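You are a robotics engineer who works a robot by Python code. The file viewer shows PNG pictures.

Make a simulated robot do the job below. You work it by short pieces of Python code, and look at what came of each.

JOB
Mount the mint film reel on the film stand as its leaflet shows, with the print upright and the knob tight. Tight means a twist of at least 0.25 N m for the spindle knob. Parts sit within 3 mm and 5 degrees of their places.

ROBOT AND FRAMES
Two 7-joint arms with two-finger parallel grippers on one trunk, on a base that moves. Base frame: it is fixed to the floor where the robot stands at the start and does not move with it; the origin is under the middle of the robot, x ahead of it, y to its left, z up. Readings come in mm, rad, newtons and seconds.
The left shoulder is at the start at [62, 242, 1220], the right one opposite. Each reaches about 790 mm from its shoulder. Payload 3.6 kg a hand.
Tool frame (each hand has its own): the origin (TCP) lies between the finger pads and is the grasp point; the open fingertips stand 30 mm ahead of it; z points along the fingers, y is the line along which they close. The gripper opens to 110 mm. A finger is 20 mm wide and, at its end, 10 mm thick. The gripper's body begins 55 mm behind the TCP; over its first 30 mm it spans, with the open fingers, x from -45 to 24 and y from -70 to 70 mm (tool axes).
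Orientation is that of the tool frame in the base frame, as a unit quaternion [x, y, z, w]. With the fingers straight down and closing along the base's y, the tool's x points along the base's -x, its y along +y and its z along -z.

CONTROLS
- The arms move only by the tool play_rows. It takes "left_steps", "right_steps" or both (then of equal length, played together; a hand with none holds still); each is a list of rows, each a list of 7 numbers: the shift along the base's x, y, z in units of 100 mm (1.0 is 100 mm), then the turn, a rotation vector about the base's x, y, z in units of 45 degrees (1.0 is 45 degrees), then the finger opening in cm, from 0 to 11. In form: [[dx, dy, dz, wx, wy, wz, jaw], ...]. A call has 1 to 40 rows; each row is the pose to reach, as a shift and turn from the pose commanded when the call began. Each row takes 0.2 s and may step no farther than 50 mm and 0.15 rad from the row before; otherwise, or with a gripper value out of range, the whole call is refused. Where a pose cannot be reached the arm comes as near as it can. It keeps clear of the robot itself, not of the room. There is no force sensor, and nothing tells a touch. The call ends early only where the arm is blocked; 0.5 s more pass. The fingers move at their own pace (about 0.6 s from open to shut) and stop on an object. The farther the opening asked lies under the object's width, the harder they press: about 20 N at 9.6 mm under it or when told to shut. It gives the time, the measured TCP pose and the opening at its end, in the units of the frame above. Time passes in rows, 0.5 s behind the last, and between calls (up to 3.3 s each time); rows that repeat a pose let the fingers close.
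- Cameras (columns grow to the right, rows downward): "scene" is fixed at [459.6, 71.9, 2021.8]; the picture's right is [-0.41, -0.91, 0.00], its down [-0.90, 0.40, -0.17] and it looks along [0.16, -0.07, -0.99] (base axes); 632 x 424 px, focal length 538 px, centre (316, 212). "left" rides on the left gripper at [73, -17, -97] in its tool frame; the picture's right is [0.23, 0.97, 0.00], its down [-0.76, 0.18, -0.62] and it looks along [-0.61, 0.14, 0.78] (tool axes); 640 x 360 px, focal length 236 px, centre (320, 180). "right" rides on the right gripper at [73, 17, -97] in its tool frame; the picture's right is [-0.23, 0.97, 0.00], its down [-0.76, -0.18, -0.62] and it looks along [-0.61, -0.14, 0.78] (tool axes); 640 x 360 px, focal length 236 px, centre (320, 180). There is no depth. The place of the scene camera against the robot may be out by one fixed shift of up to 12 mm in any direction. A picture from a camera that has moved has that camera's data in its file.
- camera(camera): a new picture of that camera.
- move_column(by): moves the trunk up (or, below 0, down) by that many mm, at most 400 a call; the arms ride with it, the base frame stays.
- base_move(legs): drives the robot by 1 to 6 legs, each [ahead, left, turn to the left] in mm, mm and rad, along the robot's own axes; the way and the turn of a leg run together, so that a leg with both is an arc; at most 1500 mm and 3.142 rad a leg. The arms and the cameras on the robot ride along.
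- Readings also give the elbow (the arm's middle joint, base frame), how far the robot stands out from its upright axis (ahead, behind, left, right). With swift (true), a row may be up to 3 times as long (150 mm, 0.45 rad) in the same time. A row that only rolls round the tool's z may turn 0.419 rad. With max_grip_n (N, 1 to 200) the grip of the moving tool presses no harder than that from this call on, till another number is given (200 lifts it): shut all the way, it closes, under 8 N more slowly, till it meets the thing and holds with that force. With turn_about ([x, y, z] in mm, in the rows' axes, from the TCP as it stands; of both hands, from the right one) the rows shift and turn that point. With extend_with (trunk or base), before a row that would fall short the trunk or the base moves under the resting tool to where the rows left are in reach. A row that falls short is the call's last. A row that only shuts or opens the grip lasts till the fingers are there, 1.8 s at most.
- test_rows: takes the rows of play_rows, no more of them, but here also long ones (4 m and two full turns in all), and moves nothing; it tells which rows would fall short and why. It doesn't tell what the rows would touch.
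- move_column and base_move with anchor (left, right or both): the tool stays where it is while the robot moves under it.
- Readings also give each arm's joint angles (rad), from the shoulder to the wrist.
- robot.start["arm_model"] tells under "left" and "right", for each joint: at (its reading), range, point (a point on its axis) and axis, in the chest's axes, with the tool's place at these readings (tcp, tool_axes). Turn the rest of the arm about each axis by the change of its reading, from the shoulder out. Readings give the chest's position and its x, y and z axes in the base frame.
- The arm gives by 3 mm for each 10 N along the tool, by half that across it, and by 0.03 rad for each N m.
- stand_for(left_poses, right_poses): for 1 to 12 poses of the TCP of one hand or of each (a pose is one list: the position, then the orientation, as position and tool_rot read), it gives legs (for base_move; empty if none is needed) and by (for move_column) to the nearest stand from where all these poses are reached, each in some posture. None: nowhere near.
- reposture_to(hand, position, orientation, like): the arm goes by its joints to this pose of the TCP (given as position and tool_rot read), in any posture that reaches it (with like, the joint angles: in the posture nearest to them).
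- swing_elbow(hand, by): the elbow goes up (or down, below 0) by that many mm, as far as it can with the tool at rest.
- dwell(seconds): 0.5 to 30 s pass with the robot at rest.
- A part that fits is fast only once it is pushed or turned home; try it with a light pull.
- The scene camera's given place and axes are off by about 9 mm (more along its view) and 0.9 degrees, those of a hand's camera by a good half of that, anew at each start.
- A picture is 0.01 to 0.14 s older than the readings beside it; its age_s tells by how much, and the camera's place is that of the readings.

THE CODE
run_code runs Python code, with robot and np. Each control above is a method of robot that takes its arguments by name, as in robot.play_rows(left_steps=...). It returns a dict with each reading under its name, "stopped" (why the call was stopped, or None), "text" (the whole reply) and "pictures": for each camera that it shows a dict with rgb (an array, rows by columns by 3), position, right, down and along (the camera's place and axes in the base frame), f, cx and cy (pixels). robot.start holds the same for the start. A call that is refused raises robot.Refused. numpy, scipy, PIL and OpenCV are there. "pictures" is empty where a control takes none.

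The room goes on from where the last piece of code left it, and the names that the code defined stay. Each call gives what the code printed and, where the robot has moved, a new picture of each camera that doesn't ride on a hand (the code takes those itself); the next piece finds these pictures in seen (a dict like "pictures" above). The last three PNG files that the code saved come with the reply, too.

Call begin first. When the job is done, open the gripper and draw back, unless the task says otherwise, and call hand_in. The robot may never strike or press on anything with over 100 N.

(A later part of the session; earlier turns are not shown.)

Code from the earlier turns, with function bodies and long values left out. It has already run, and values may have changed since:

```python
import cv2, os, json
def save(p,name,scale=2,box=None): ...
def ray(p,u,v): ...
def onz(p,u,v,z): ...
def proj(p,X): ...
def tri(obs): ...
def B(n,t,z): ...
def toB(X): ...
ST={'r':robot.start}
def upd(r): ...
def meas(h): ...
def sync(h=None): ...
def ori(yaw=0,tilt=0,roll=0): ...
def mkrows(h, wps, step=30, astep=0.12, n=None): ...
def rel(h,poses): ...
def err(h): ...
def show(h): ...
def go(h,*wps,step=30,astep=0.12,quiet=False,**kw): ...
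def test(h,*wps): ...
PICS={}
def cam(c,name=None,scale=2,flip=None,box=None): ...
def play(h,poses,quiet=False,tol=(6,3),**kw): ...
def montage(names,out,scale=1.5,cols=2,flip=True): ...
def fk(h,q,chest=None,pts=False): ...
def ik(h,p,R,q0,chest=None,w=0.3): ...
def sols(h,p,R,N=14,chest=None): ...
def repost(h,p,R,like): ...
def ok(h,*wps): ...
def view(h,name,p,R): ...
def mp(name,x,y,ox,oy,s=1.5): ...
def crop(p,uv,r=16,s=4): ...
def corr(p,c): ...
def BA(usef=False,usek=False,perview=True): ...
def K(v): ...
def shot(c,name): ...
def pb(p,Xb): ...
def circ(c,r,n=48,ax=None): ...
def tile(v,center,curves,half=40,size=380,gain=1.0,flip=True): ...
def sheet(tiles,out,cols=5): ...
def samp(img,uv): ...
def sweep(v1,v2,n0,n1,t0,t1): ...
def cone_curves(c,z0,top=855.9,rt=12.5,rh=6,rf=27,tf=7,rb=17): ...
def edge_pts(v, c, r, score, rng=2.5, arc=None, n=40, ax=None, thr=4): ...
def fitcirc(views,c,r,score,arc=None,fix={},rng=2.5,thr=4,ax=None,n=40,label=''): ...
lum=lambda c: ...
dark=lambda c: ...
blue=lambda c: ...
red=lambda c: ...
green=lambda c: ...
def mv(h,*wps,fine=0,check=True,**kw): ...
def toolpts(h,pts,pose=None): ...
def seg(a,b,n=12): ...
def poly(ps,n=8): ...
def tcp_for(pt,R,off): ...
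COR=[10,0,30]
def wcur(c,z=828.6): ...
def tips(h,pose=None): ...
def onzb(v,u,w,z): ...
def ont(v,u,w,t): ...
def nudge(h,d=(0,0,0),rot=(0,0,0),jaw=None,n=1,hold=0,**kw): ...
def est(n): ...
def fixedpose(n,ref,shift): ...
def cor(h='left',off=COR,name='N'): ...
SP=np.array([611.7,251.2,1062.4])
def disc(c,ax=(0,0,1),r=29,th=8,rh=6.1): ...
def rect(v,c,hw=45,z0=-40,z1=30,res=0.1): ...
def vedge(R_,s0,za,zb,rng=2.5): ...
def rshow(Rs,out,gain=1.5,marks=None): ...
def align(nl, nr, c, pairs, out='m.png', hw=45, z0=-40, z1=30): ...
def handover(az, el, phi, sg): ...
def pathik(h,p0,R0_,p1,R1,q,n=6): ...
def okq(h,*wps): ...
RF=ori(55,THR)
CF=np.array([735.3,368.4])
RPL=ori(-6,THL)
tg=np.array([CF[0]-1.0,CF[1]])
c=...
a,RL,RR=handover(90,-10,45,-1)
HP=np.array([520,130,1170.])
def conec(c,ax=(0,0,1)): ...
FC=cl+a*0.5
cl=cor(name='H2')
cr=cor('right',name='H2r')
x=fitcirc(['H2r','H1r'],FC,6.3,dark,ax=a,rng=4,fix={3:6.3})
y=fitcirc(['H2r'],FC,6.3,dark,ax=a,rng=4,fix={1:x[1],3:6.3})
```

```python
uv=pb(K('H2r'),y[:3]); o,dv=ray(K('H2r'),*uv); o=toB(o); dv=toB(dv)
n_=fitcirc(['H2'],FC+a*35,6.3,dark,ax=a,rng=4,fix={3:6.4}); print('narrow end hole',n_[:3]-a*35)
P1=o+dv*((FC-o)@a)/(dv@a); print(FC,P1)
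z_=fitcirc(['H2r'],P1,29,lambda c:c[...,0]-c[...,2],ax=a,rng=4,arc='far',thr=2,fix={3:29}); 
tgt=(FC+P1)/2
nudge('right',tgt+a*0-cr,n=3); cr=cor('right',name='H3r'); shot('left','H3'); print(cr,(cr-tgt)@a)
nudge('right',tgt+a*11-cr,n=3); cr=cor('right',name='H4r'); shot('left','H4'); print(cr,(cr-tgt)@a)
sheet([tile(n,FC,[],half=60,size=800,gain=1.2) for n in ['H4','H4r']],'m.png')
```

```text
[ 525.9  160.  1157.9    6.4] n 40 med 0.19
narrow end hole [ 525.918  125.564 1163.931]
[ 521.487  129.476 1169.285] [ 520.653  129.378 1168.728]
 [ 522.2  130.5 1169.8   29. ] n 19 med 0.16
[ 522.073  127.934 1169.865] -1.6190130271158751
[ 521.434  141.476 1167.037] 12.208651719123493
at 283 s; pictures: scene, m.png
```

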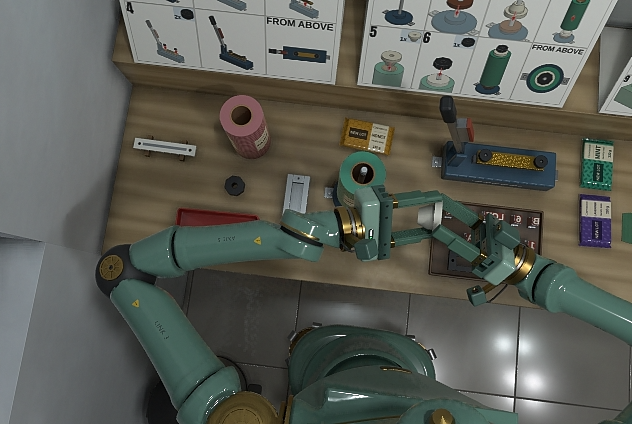

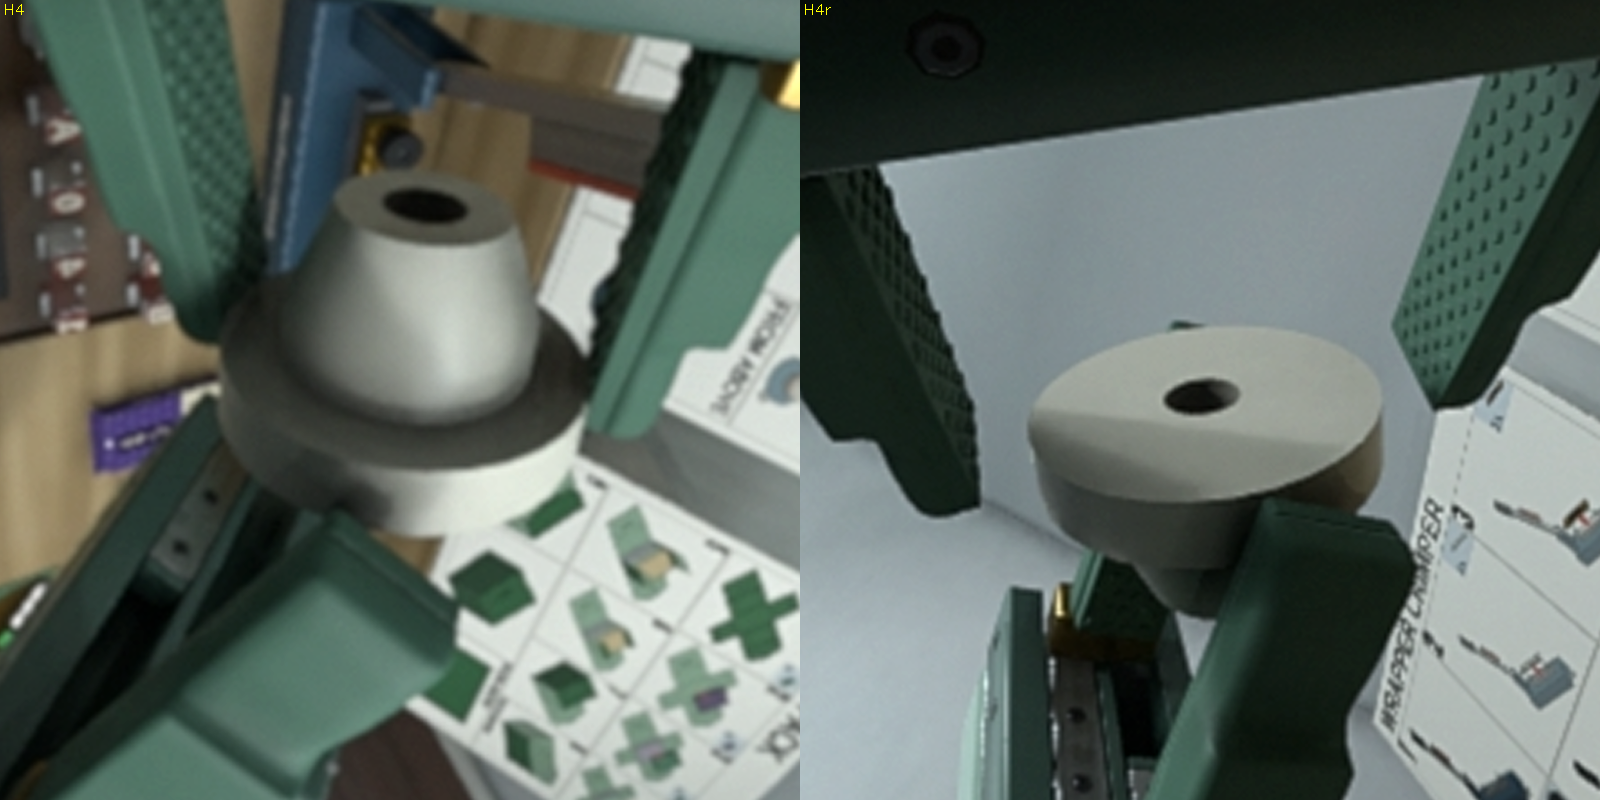

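```python
nudge('right',-a*1.5,jaw=6.3,hold=2); shot('left','H5'); shot('right','H5r'); print(ST['r']['right_grip_width'])
sheet([tile(n,FC,[],half=50,size=900,gain=1.2) for n in ['H5','H5r']],'m.png')
```

```text
63.1
at 284 s; pictures: scene, m.png
```

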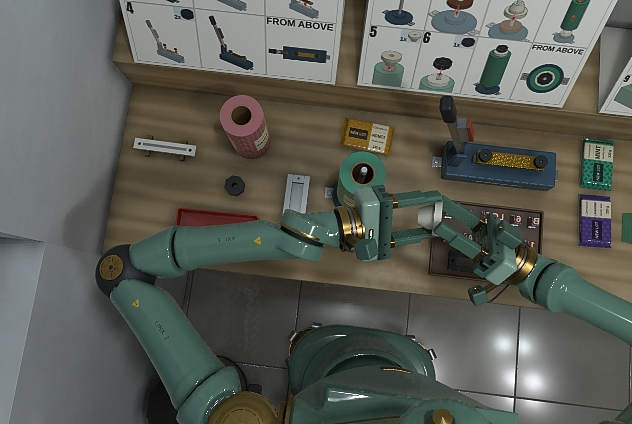

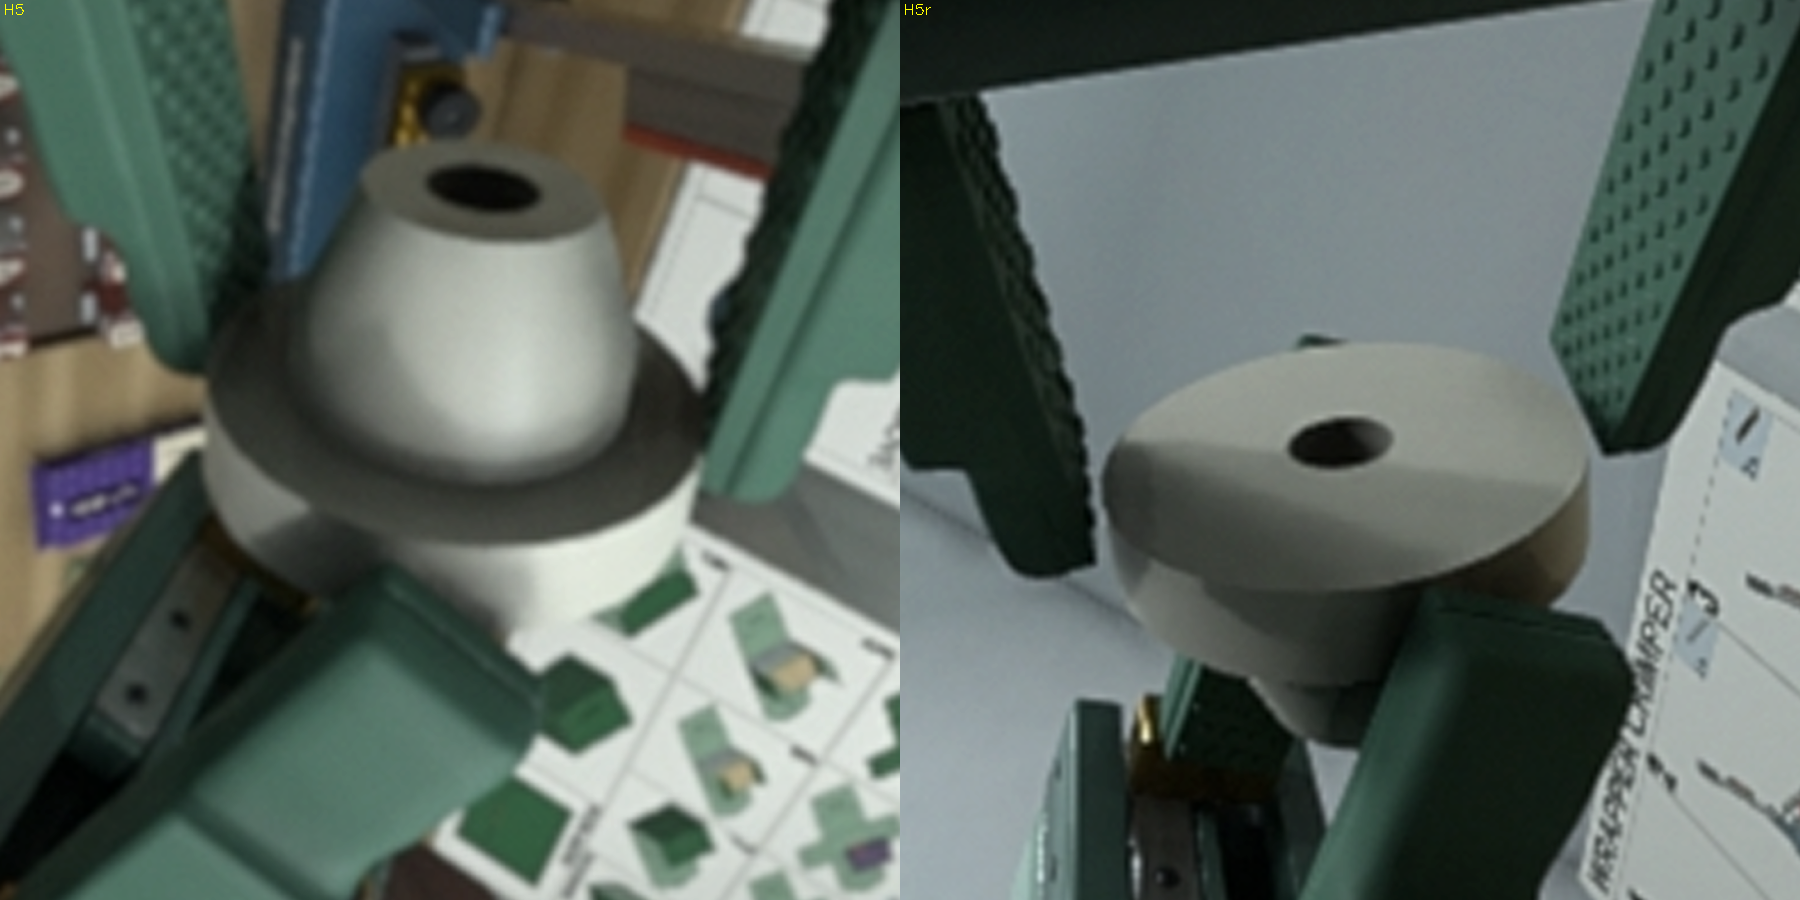

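```python
nudge('right',jaw=0,hold=2,max_grip_n=18); print(ST['r']['right_grip_width'],ST['r']['left_grip_width']); shot('right','H6r')
assert 54<ST['r']['right_grip_width']<59.5
nudge('left',jaw=8.2,hold=2); print(ST['r']['right_grip_width'],ST['r']['left_grip_width'])
nudge('left',a*75,n=6); shot('right','H7r'); shot('left','H7'); print(ST['r']['right_grip_width'])
sheet([tile(n,FC,[],half=55,size=630,gain=1.2) for n in ['H6r','H7r','H7']],'m.png')
```

```text
56.9 57.0
56.9 81.9
56.9
at 288 s; pictures: scene, m.png
```

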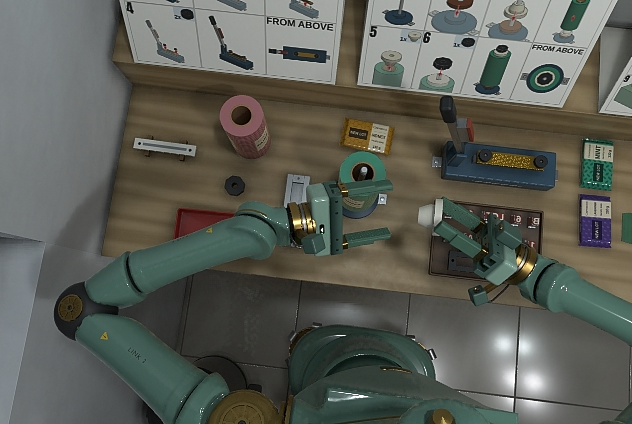

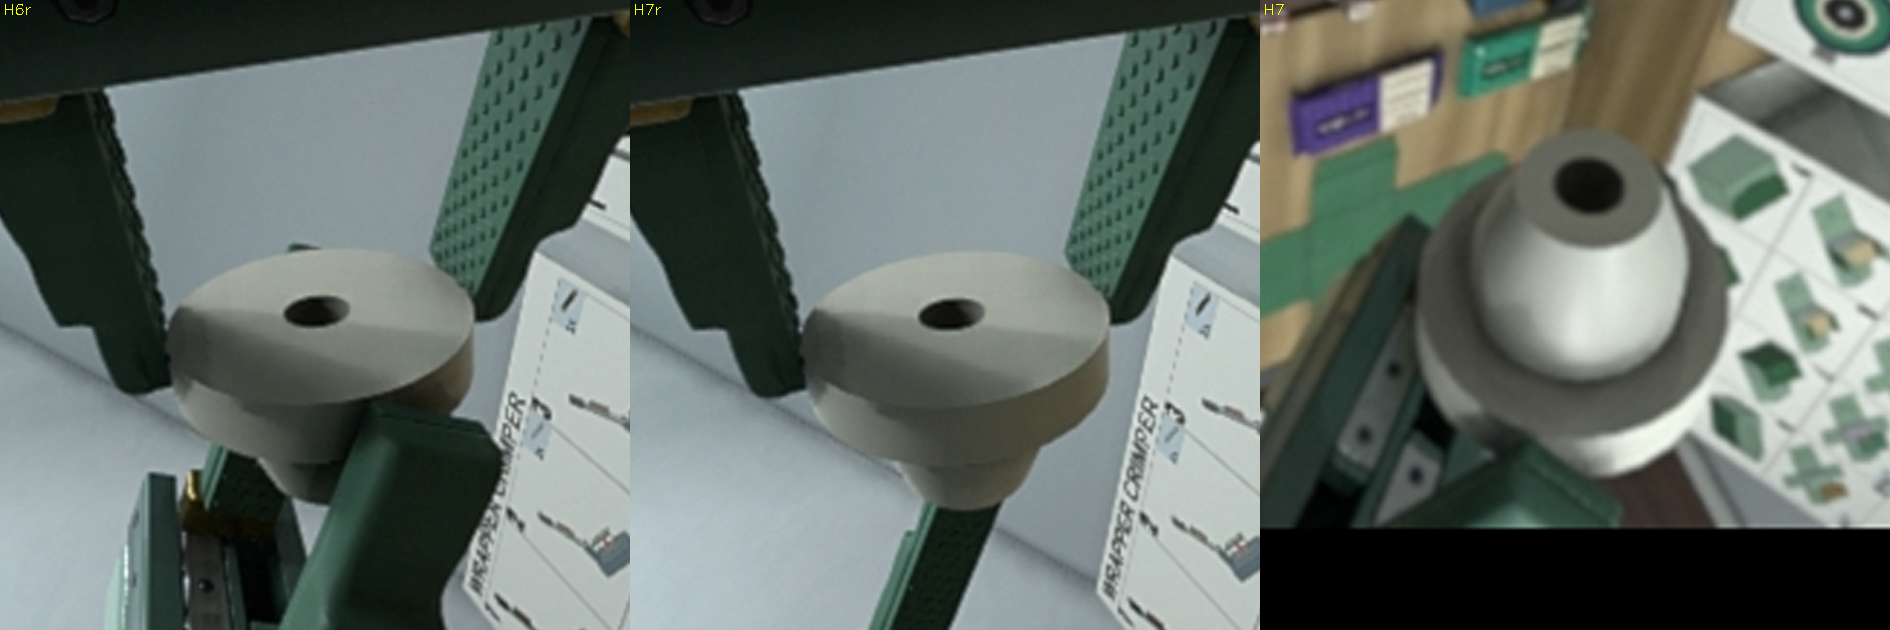

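```python
RLO=ori(-52,40)
mv('left',([545,330,1170],ori(-60,50),11),([548,362,1105],RLO),step=25,astep=0.1)
mv('right',(tcp_for([545,130,1160],RF,COR),RF),(tcp_for([SP[0],SP[1],1125],RF,COR),RF),step=20,astep=0.07)
c=cor('right'); nudge('right',(SP[0]-c[0],SP[1]-c[1],1097-c[2]),n=4)
upd(robot.dwell(seconds=0.5))
shot('left','T2'); c=cor('right',name='T2r'); print(c,ST['r']['right_grip_width'])
rshow([rect(n,SP,z0=-35,z1=60) for n in ['T2','T2r']],'m.png',gain=1.2)
```

```text
left pos [ 547.4  360.8 1104. ] err [-0.6 -1.2 -1. ] [-0.07 -0.67 -0.27] grip 110.0 q [1.187, 1.234, -0.874, 2.255, 1.915, -1.339, 0.429] elb [ 288.  671. 1173.]
right pos [ 608.2  247.  1156.2] err [0.7 1.9 0.5] [ 0.03  0.   -0.16] grip 56.9 q [2.381, 0.014, -2.11, 1.529, 2.365, -0.764, 0.518] elb [ 422.  -82. 1403.]
[ 612.154  249.559 1095.808] 56.9
at 302 s; pictures: scene, m.png
```

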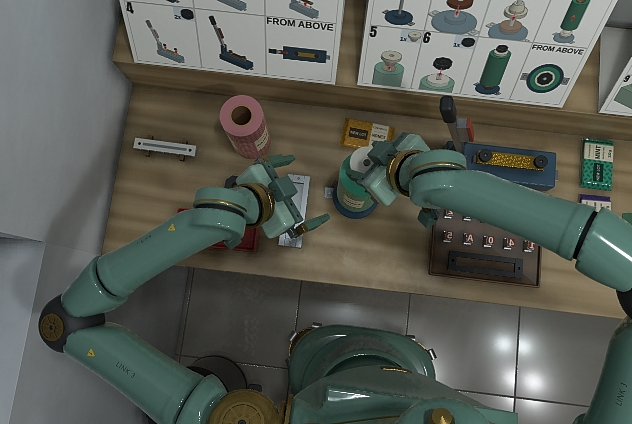

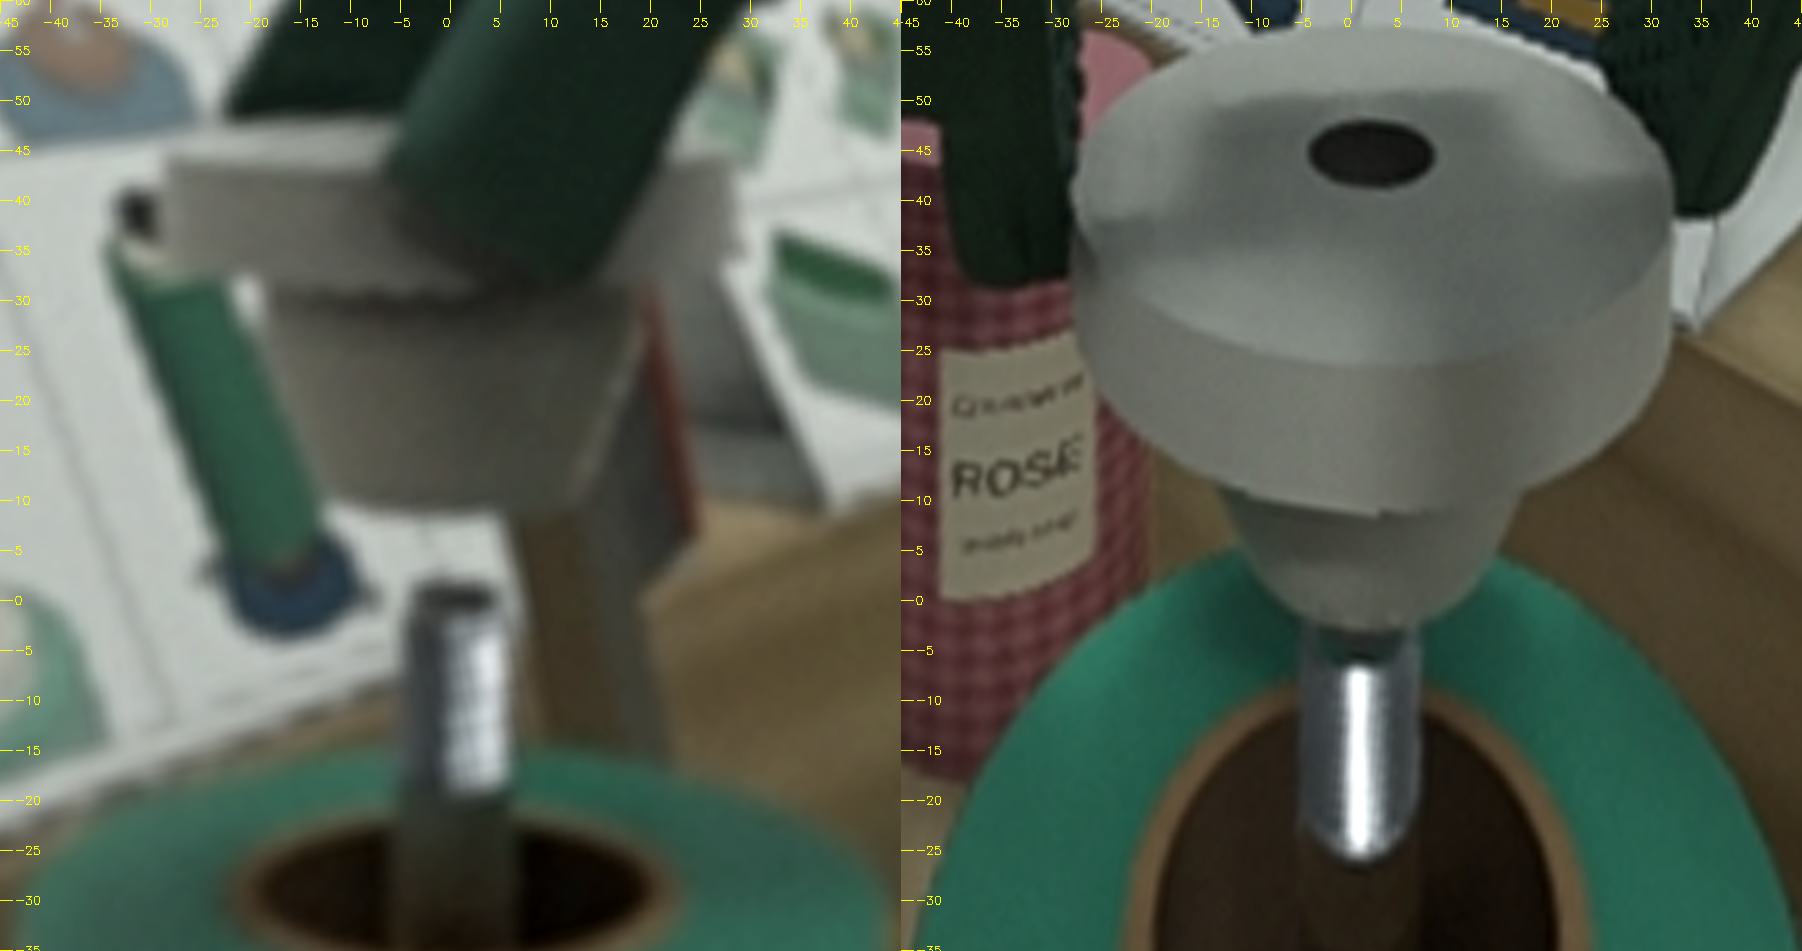

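```python
d=align('T2','T2r',SP,[[(14.3,(13,16),(13,16),0.5),(5.9,(-16,-6),(-16,-6),0.5)],[(13.8,(6,8),(6,8),2),(6,(-20,-10),(-20,-10),1)]],z0=-35,z1=60)
nudge('right',(d[0],d[1],-7),n=3)
shot('left','T3'); shot('right','T3r')
d=align('T3','T3r',SP,[[(14.3,(6,9),(6,9),0.5),(5.9,(-16,-6),(-16,-6),0.5)],[(13.8,(-1,1),(-1,1),1),(6,(-21,-13),(-21,-13),1)]],z0=-35,z1=60)
```

```text
w 30.70 c 0.18  w 10.04 c 0.40  u [-0.797 -0.604] D 247
  w 26.95 c 2.01  w 12.16 c 0.83  u [ 0.715 -0.699] D 116
move by [-0.87  0.79]
  w 31.78 c 0.66  w 10.44 c 0.20  u [-0.796 -0.605] D 247
  w 27.29 c -1.15  w 8.03 c 1.35  u [ 0.696 -0.718] D 116
move by [ 1.86 -1.68]
at 303 s; pictures: scene, m.png
```

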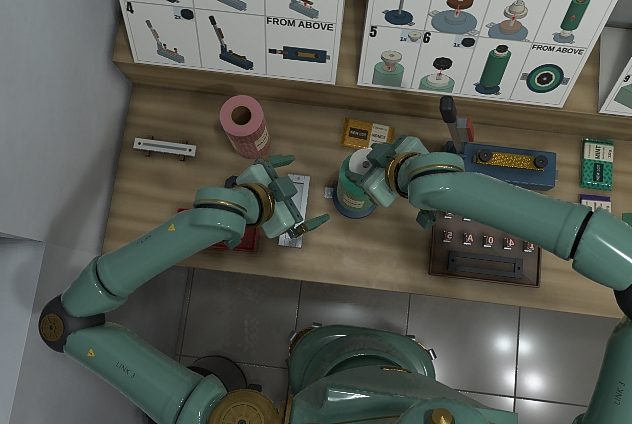

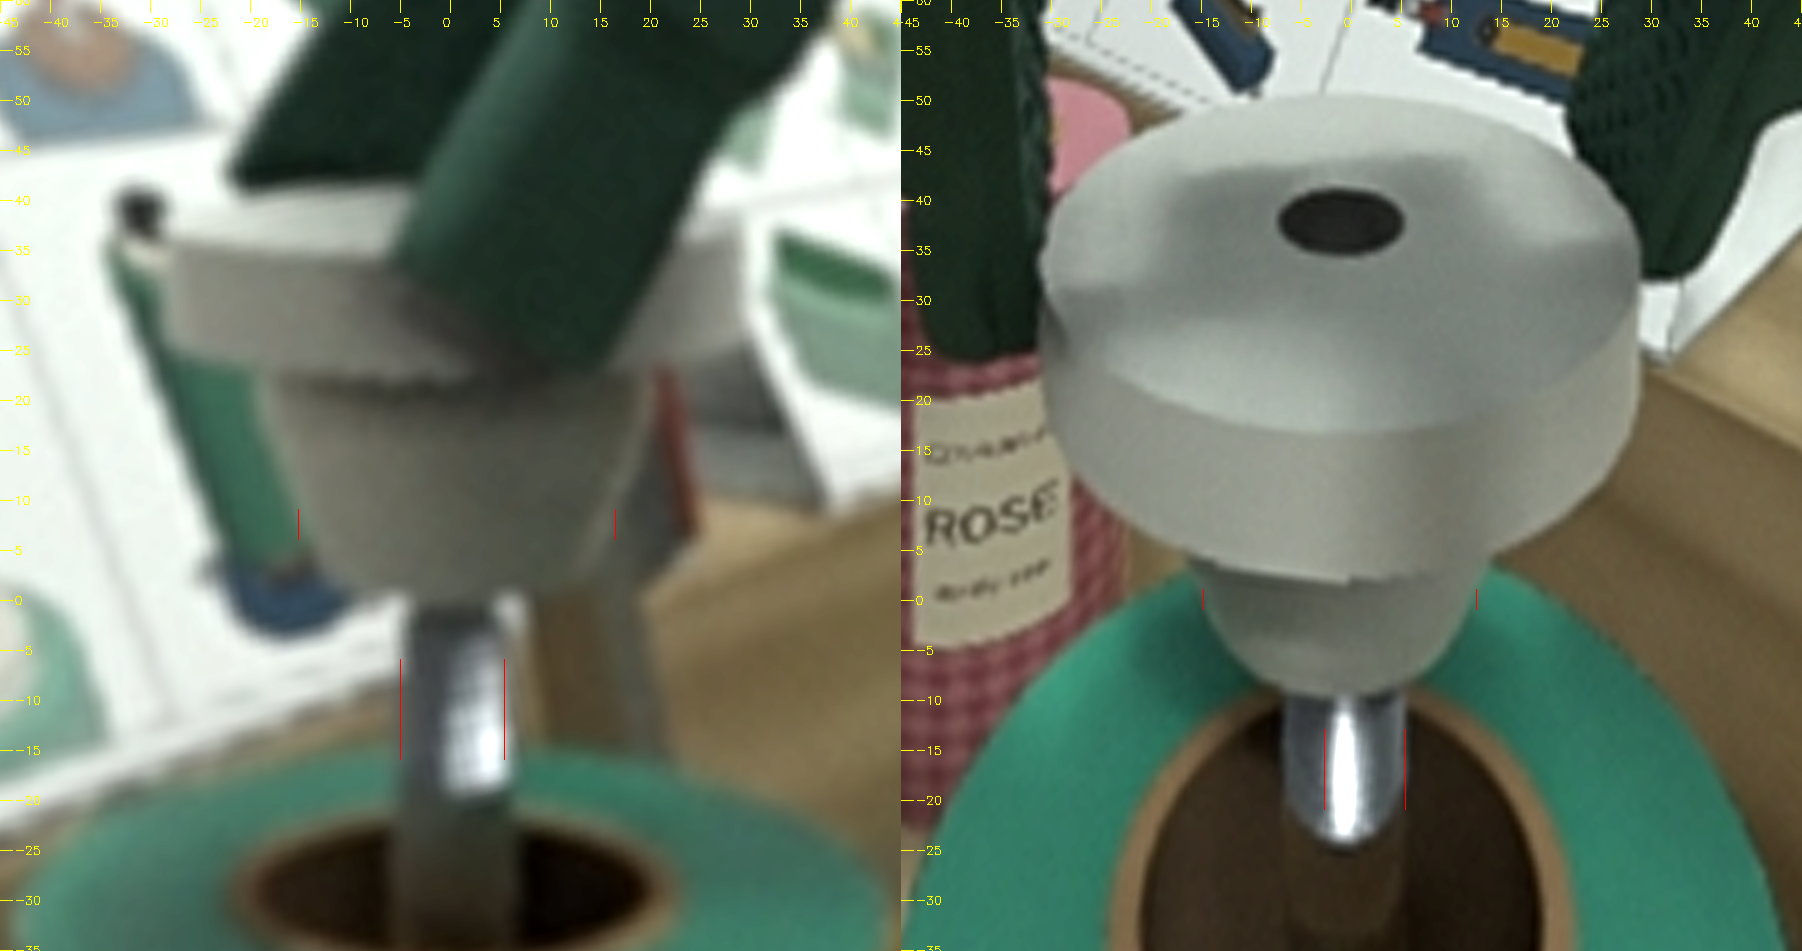

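```python
Rl=rect('T3',SP,45,-35,60); Rr=rect('T3r',SP,45,-35,60)
def cen(R_,c,r,z,rng=1.2):
    e1=vedge(R_,c-r,*z,rng=rng); e2=vedge(R_,c+r,*z,rng=rng); print('  %.2f %.2f -> c %.2f w %.2f'%(e1,e2,(e1+e2)/2,e2-e1)); return (e1+e2)/2
print('left'); cen(Rl,0.6,6,(-31,-24)); cen(Rl,0.6,29,(28,34),2); cen(Rl,0.6,18.5,(15,19),2); cen(Rl,0.4,42.5,(-33,-29),2)
print('right'); cen(Rr,-0.5,6,(-21,-13)); cen(Rr,-1,13.7,(-1,1)); cen(Rr,-1,29.8,(22,28),2)
```

```text
left
  -6.06 6.91 -> c 0.42 w 12.97
  -29.14 29.29 -> c 0.08 w 58.43
  -19.14 20.25 -> c 0.56 w 39.39
  -43.56 44.03 -> c 0.23 w 87.59
right
  -6.81 5.36 -> c -0.72 w 12.17
  -14.80 12.01 -> c -1.39 w 26.80
  -31.41 28.80 -> c -1.30 w 60.22
at 303 s; pictures: none, as the robot has not moved
```

```python
d=np.linalg.solve(np.array([Rl[3][:2],Rr[3][:2]]),[0.1,0.55]); print(d)
nudge('right',(d[0],d[1],-1),n=1)
nudge('right',(0,0,-6),n=4)
shot('left','T4'); c=cor('right',name='T4r'); print(c,ST['r']['right_grip_width'])
rshow([rect(n,SP,z0=-35,z1=60) for n in ['T4','T4r']],'m.png',gain=1.2)
```

```text
[ 0.263 -0.511]
[ 610.699  251.732 1081.133] 56.9
at 305 s; pictures: scene, m.png
```

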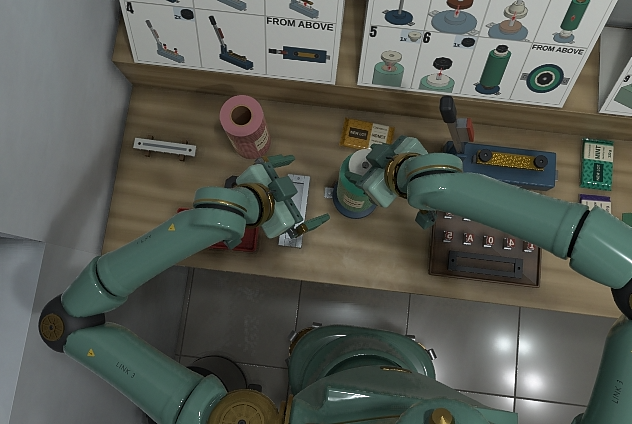

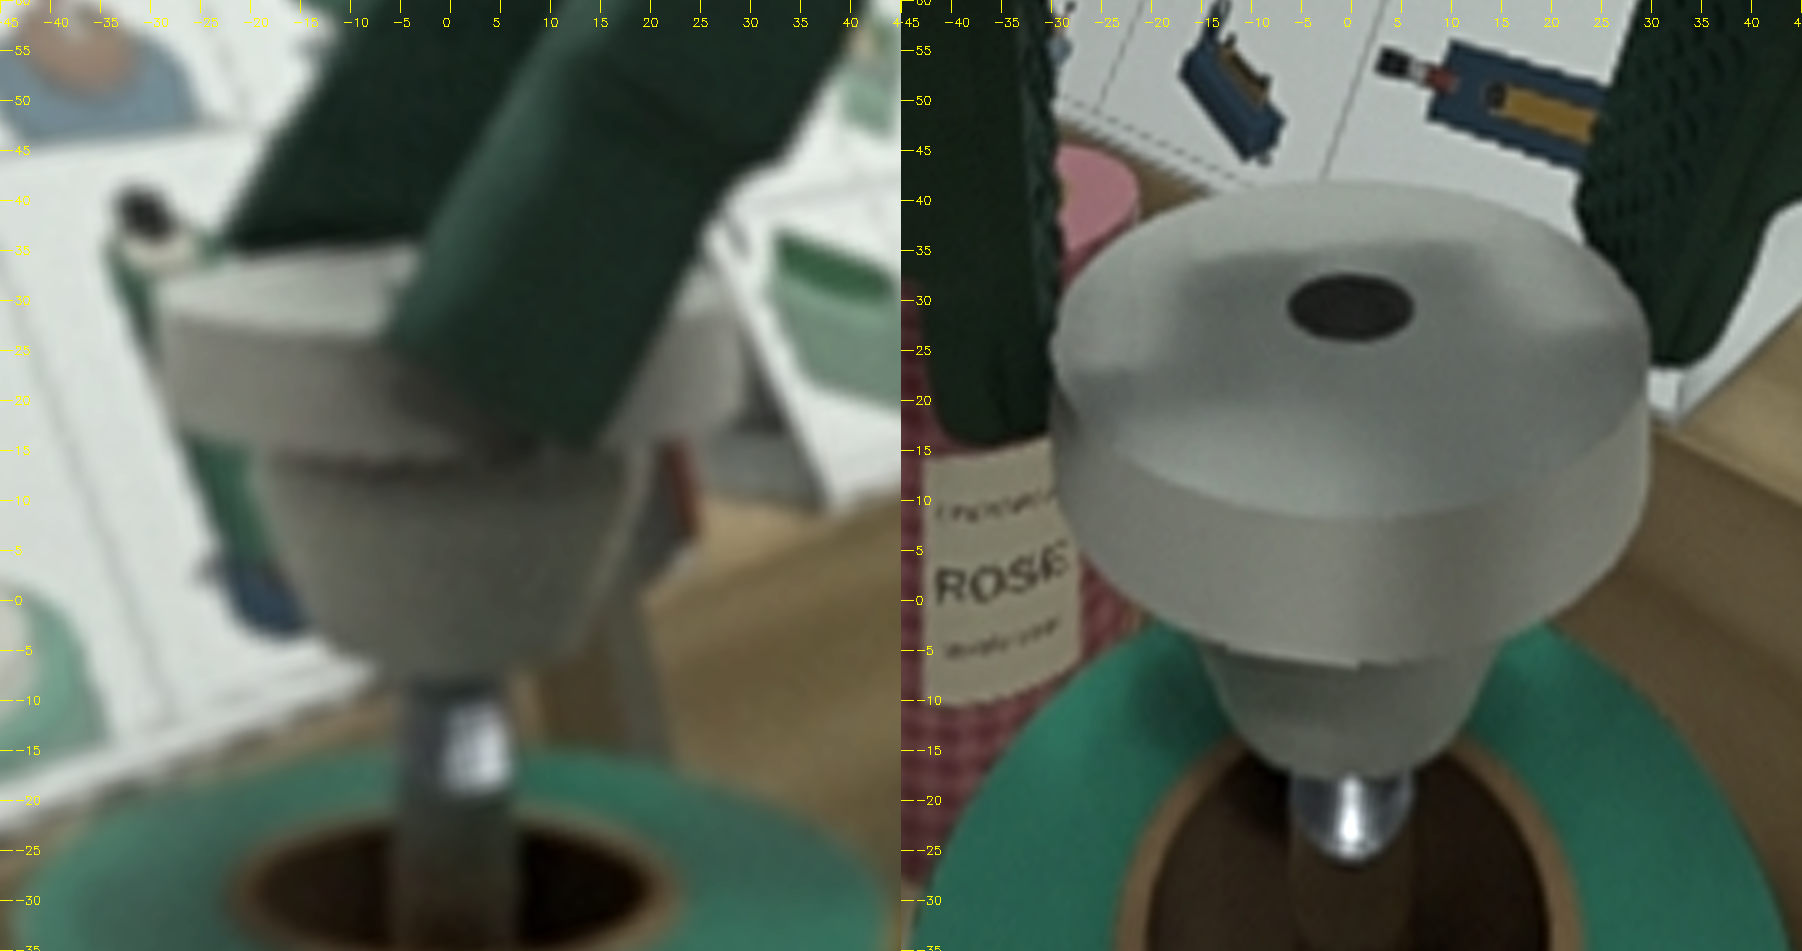

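```python
nudge('right',(0,0,-20),n=6); print(cor('right'))
nudge('right',(0,0,-22),n=7)
shot('left','T5'); c=cor('right',name='T5r'); print(c,ST['r']['right_grip_width'])
rshow([rect(n,SP,hw=50,z0=-60,z1=20) for n in ['T5','T5r']],'m.png',gain=1.2)
```

```text
[ 610.5    250.196 1061.281]
[ 610.195  250.809 1038.82 ] 56.9
at 308 s; pictures: scene
```

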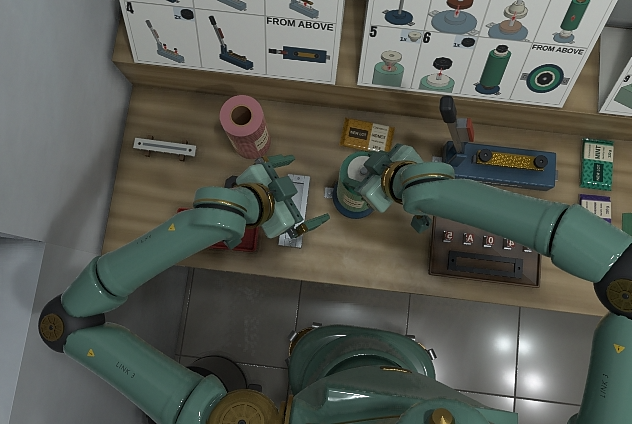

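```python
rshow([rect(n,SP,hw=50,z0=-60,z1=20,res=0.11) for n in ['T5','T5r']],'t5.png',gain=1.2); print(os.listdir('.'))
```

```text
['l1.png', 'leaf2.png', 'now.json', '.link', 'r1.png', 'r.png', 'm2.png', 'leaf.png', '.new', 'a.png', '.mark', 'B0.png', 'scene.png', '.shown', 'l.png', 'printed.txt', 't5.png', 'pics', 'm.png']
at 308 s; pictures: t5.png
```

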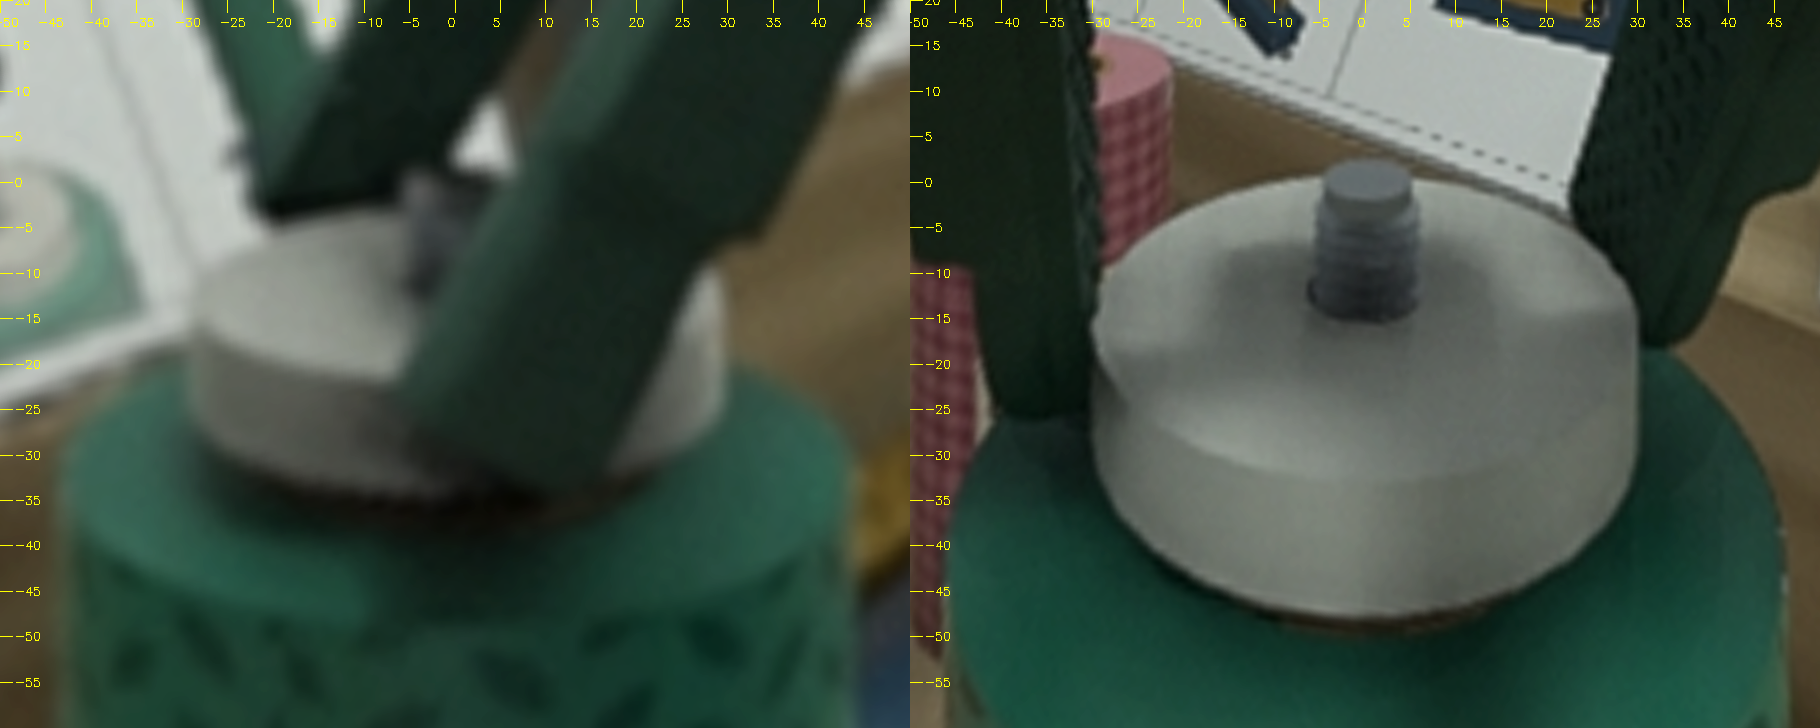

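```python
nudge('right',(0,0,-6.3),n=3); shot('right','T6r')
nudge('right',jaw=7.8,hold=2)
nudge('right',(-12,-17,40),n=4); shot('right','T7r'); shot('left','T7')
rshow([rect(n,SP,hw=50,z0=-60,z1=20,res=0.11) for n in ['T7','T7r']],'t7.png',gain=1.2)
mv('right',([545,110,1130],ori(55,35),11))
```

```text
right pos [ 542.2  111.  1128.9] err [-2.8  1.  -1.1] [-0.12  0.11 -0.1 ] grip 109.9 q [2.503, 0.456, -2.234, 2.142, 1.874, -0.583, 0.777] elb [ 385. -215. 1420.]
at 312 s; pictures: scene, t7.png
```

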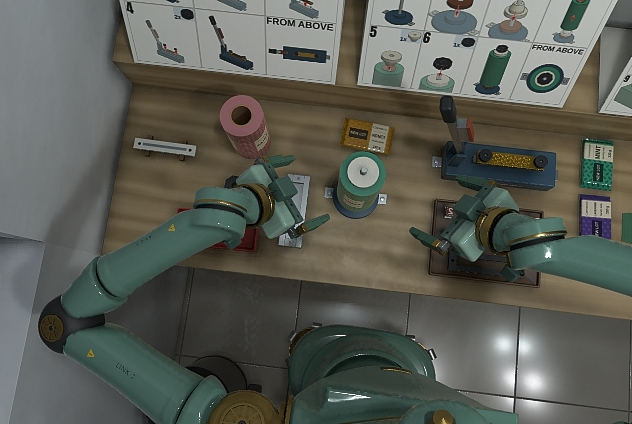

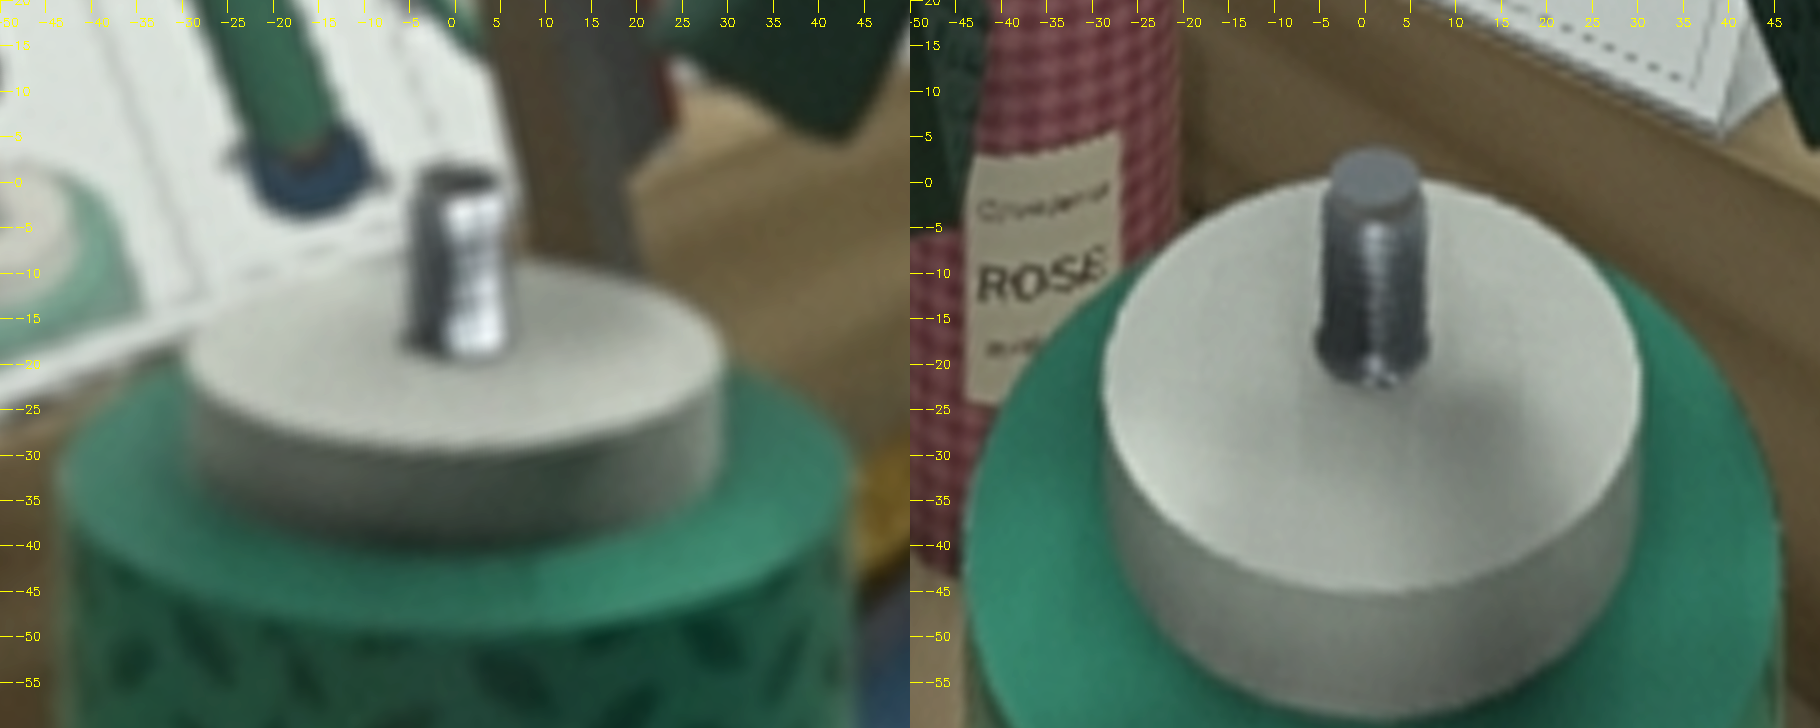

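```python
KN=np.array([597.1,520.9,842.8])
mv('left',([560,480,1090],ori(0,10),7.0),([575,520,950],ori(0,0)),step=25)
upd(robot.dwell(seconds=0.5)); shot('left','K1')
mv('left',([560,510,900],ori(10,20)),step=20); upd(robot.dwell(seconds=0.5)); shot('left','K2')
def octa(c,af,ang,n=6):
    R_=af/2/np.cos(np.pi/8); A=np.radians(ang)+np.pi/8+np.arange(8)*np.pi/4
    return poly([np.array(c)+R_*np.array([np.cos(t),np.sin(t),0]) for t in A],n)
def topview(v,c,hw=35,res=0.1):
    s=np.arange(-hw,hw,res); X=np.array(c,float)+np.stack(np.broadcast_arrays(-s[:,None],-s[None,:],0*s[:,None]),-1)
    uv=pb(K(v),X.reshape(-1,3)).reshape(len(s),len(s),2).astype(np.float32)
    return cv2.remap(PICS[v]['rgb'],uv[...,0]-.5,uv[...,1]-.5,cv2.INTER_CUBIC)
sheet([np.clip(topview(v,KN,30)*2.0,0,255).astype(np.uint8) for v in ['K1','K2','A1']],'k1.png')
rshow([rect('K2',KN,hw=40,z0=-50,z1=20)],'k2.png',gain=2)
```

```text
left pos [577.2 522.8 947.6] err [ 2.2  2.8 -2.4] [-0.01  0.47  0.33] grip 70.2 q [1.23, 1.119, -1.216, 1.703, 1.969, -1.866, 1.15] elb [ 319.  650. 1156.]
left pos [557.  511.6 901.3] err [-3.   1.6  1.3] [-0.03 -0.05  0.11] grip 70.2 q [0.981, 1.26, -1.211, 2.014, 1.333, -1.384, 1.407] elb [ 270.  670. 1146.]
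at 318 s; pictures: scene, k1.png, k2.png
```

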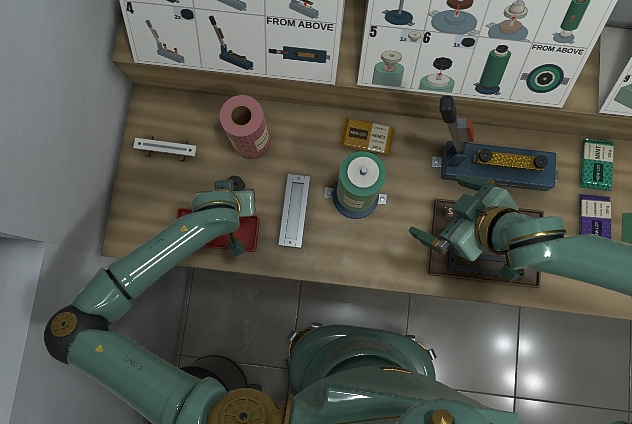

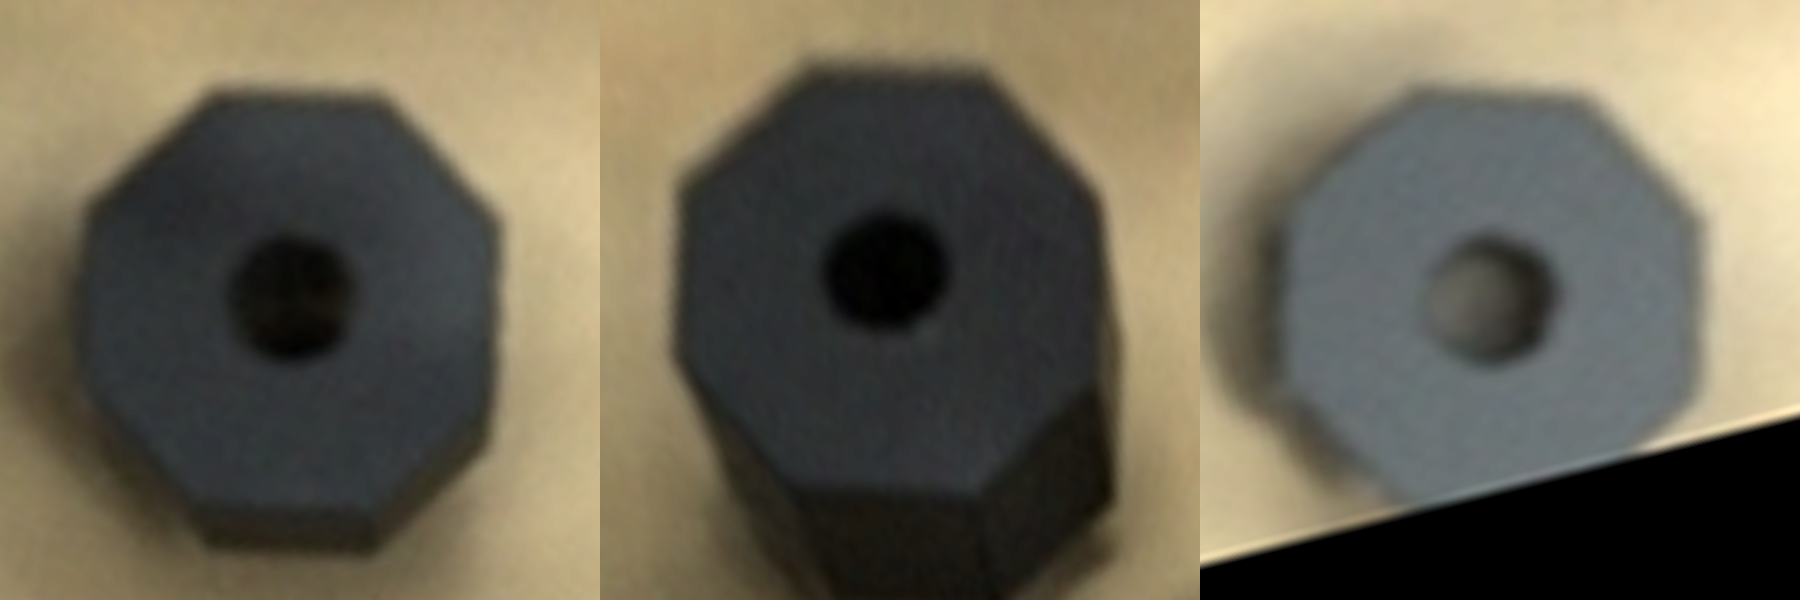

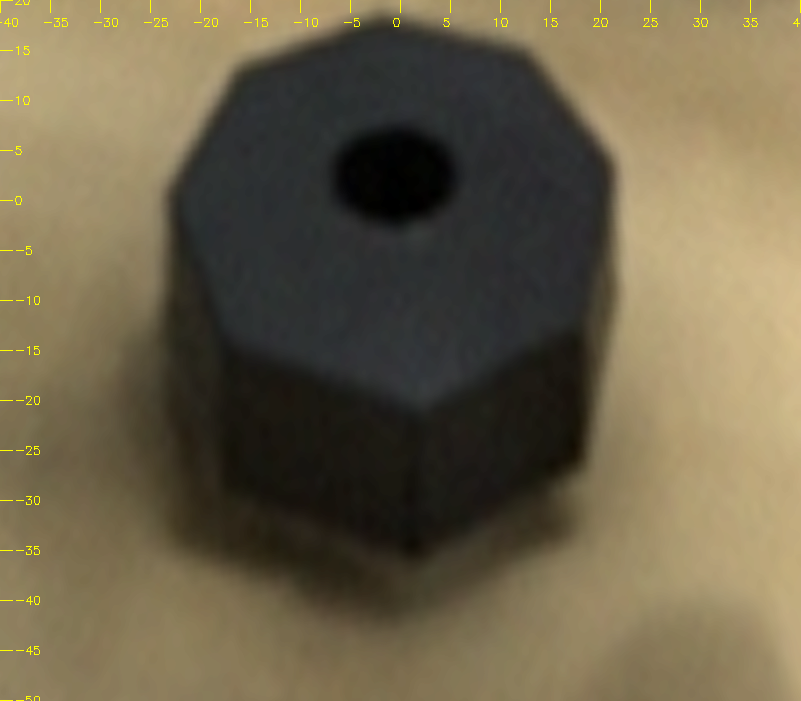

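```python
x=fitcirc(['K1','K2','A1','A2'],[596.5,521.7,845],6.2,dark,thr=1.5,rng=3); KN=x[:3].copy()
RK=ori(-1.5,0)
mv('left',([590,518,930],RK,6.2),(KN+[0,0,48],RK),step=15)
c=cor(off=[0,0,0],name='K3'); print(c)
x=fitcirc(['K3'],KN,6.2,dark,thr=1.5,rng=3,fix={2:KN[2],3:6.2})
nudge('left',np.array([x[0],x[1],858])-c,n=5); c=cor(off=[0,0,0],name='K4'); print(c)
x=fitcirc(['K4'],KN,6.2,dark,thr=1.5,rng=3,fix={2:KN[2],3:6.2})
sheet([tile(n,KN,[octa(KN,41.5,-1.5),tips('left',est(n))],half=50,size=800,gain=1.6) for n in ['K3','K4']],'k1.png')
```

```text
[596.3 521.4 845.7   6.1] n 156 med 0.39
left pos [598.1 520.5 893.6] err [ 1.8 -0.9 -0.1] [ 0.03 -0.11  0.05] grip 62.2 q [1.14, 1.018, -1.216, 1.557, 1.826, -1.74, 1.014] elb [ 332.  633. 1126.]
[598.036 520.538 894.25 ]
 [596.7 520.7 845.7   6.2] n 40 med 0.25
[596.536 521.028 858.165]
 [596.  520.7 845.7   6.2] n 40 med 0.3
at 321 s; pictures: scene, k1.png
```

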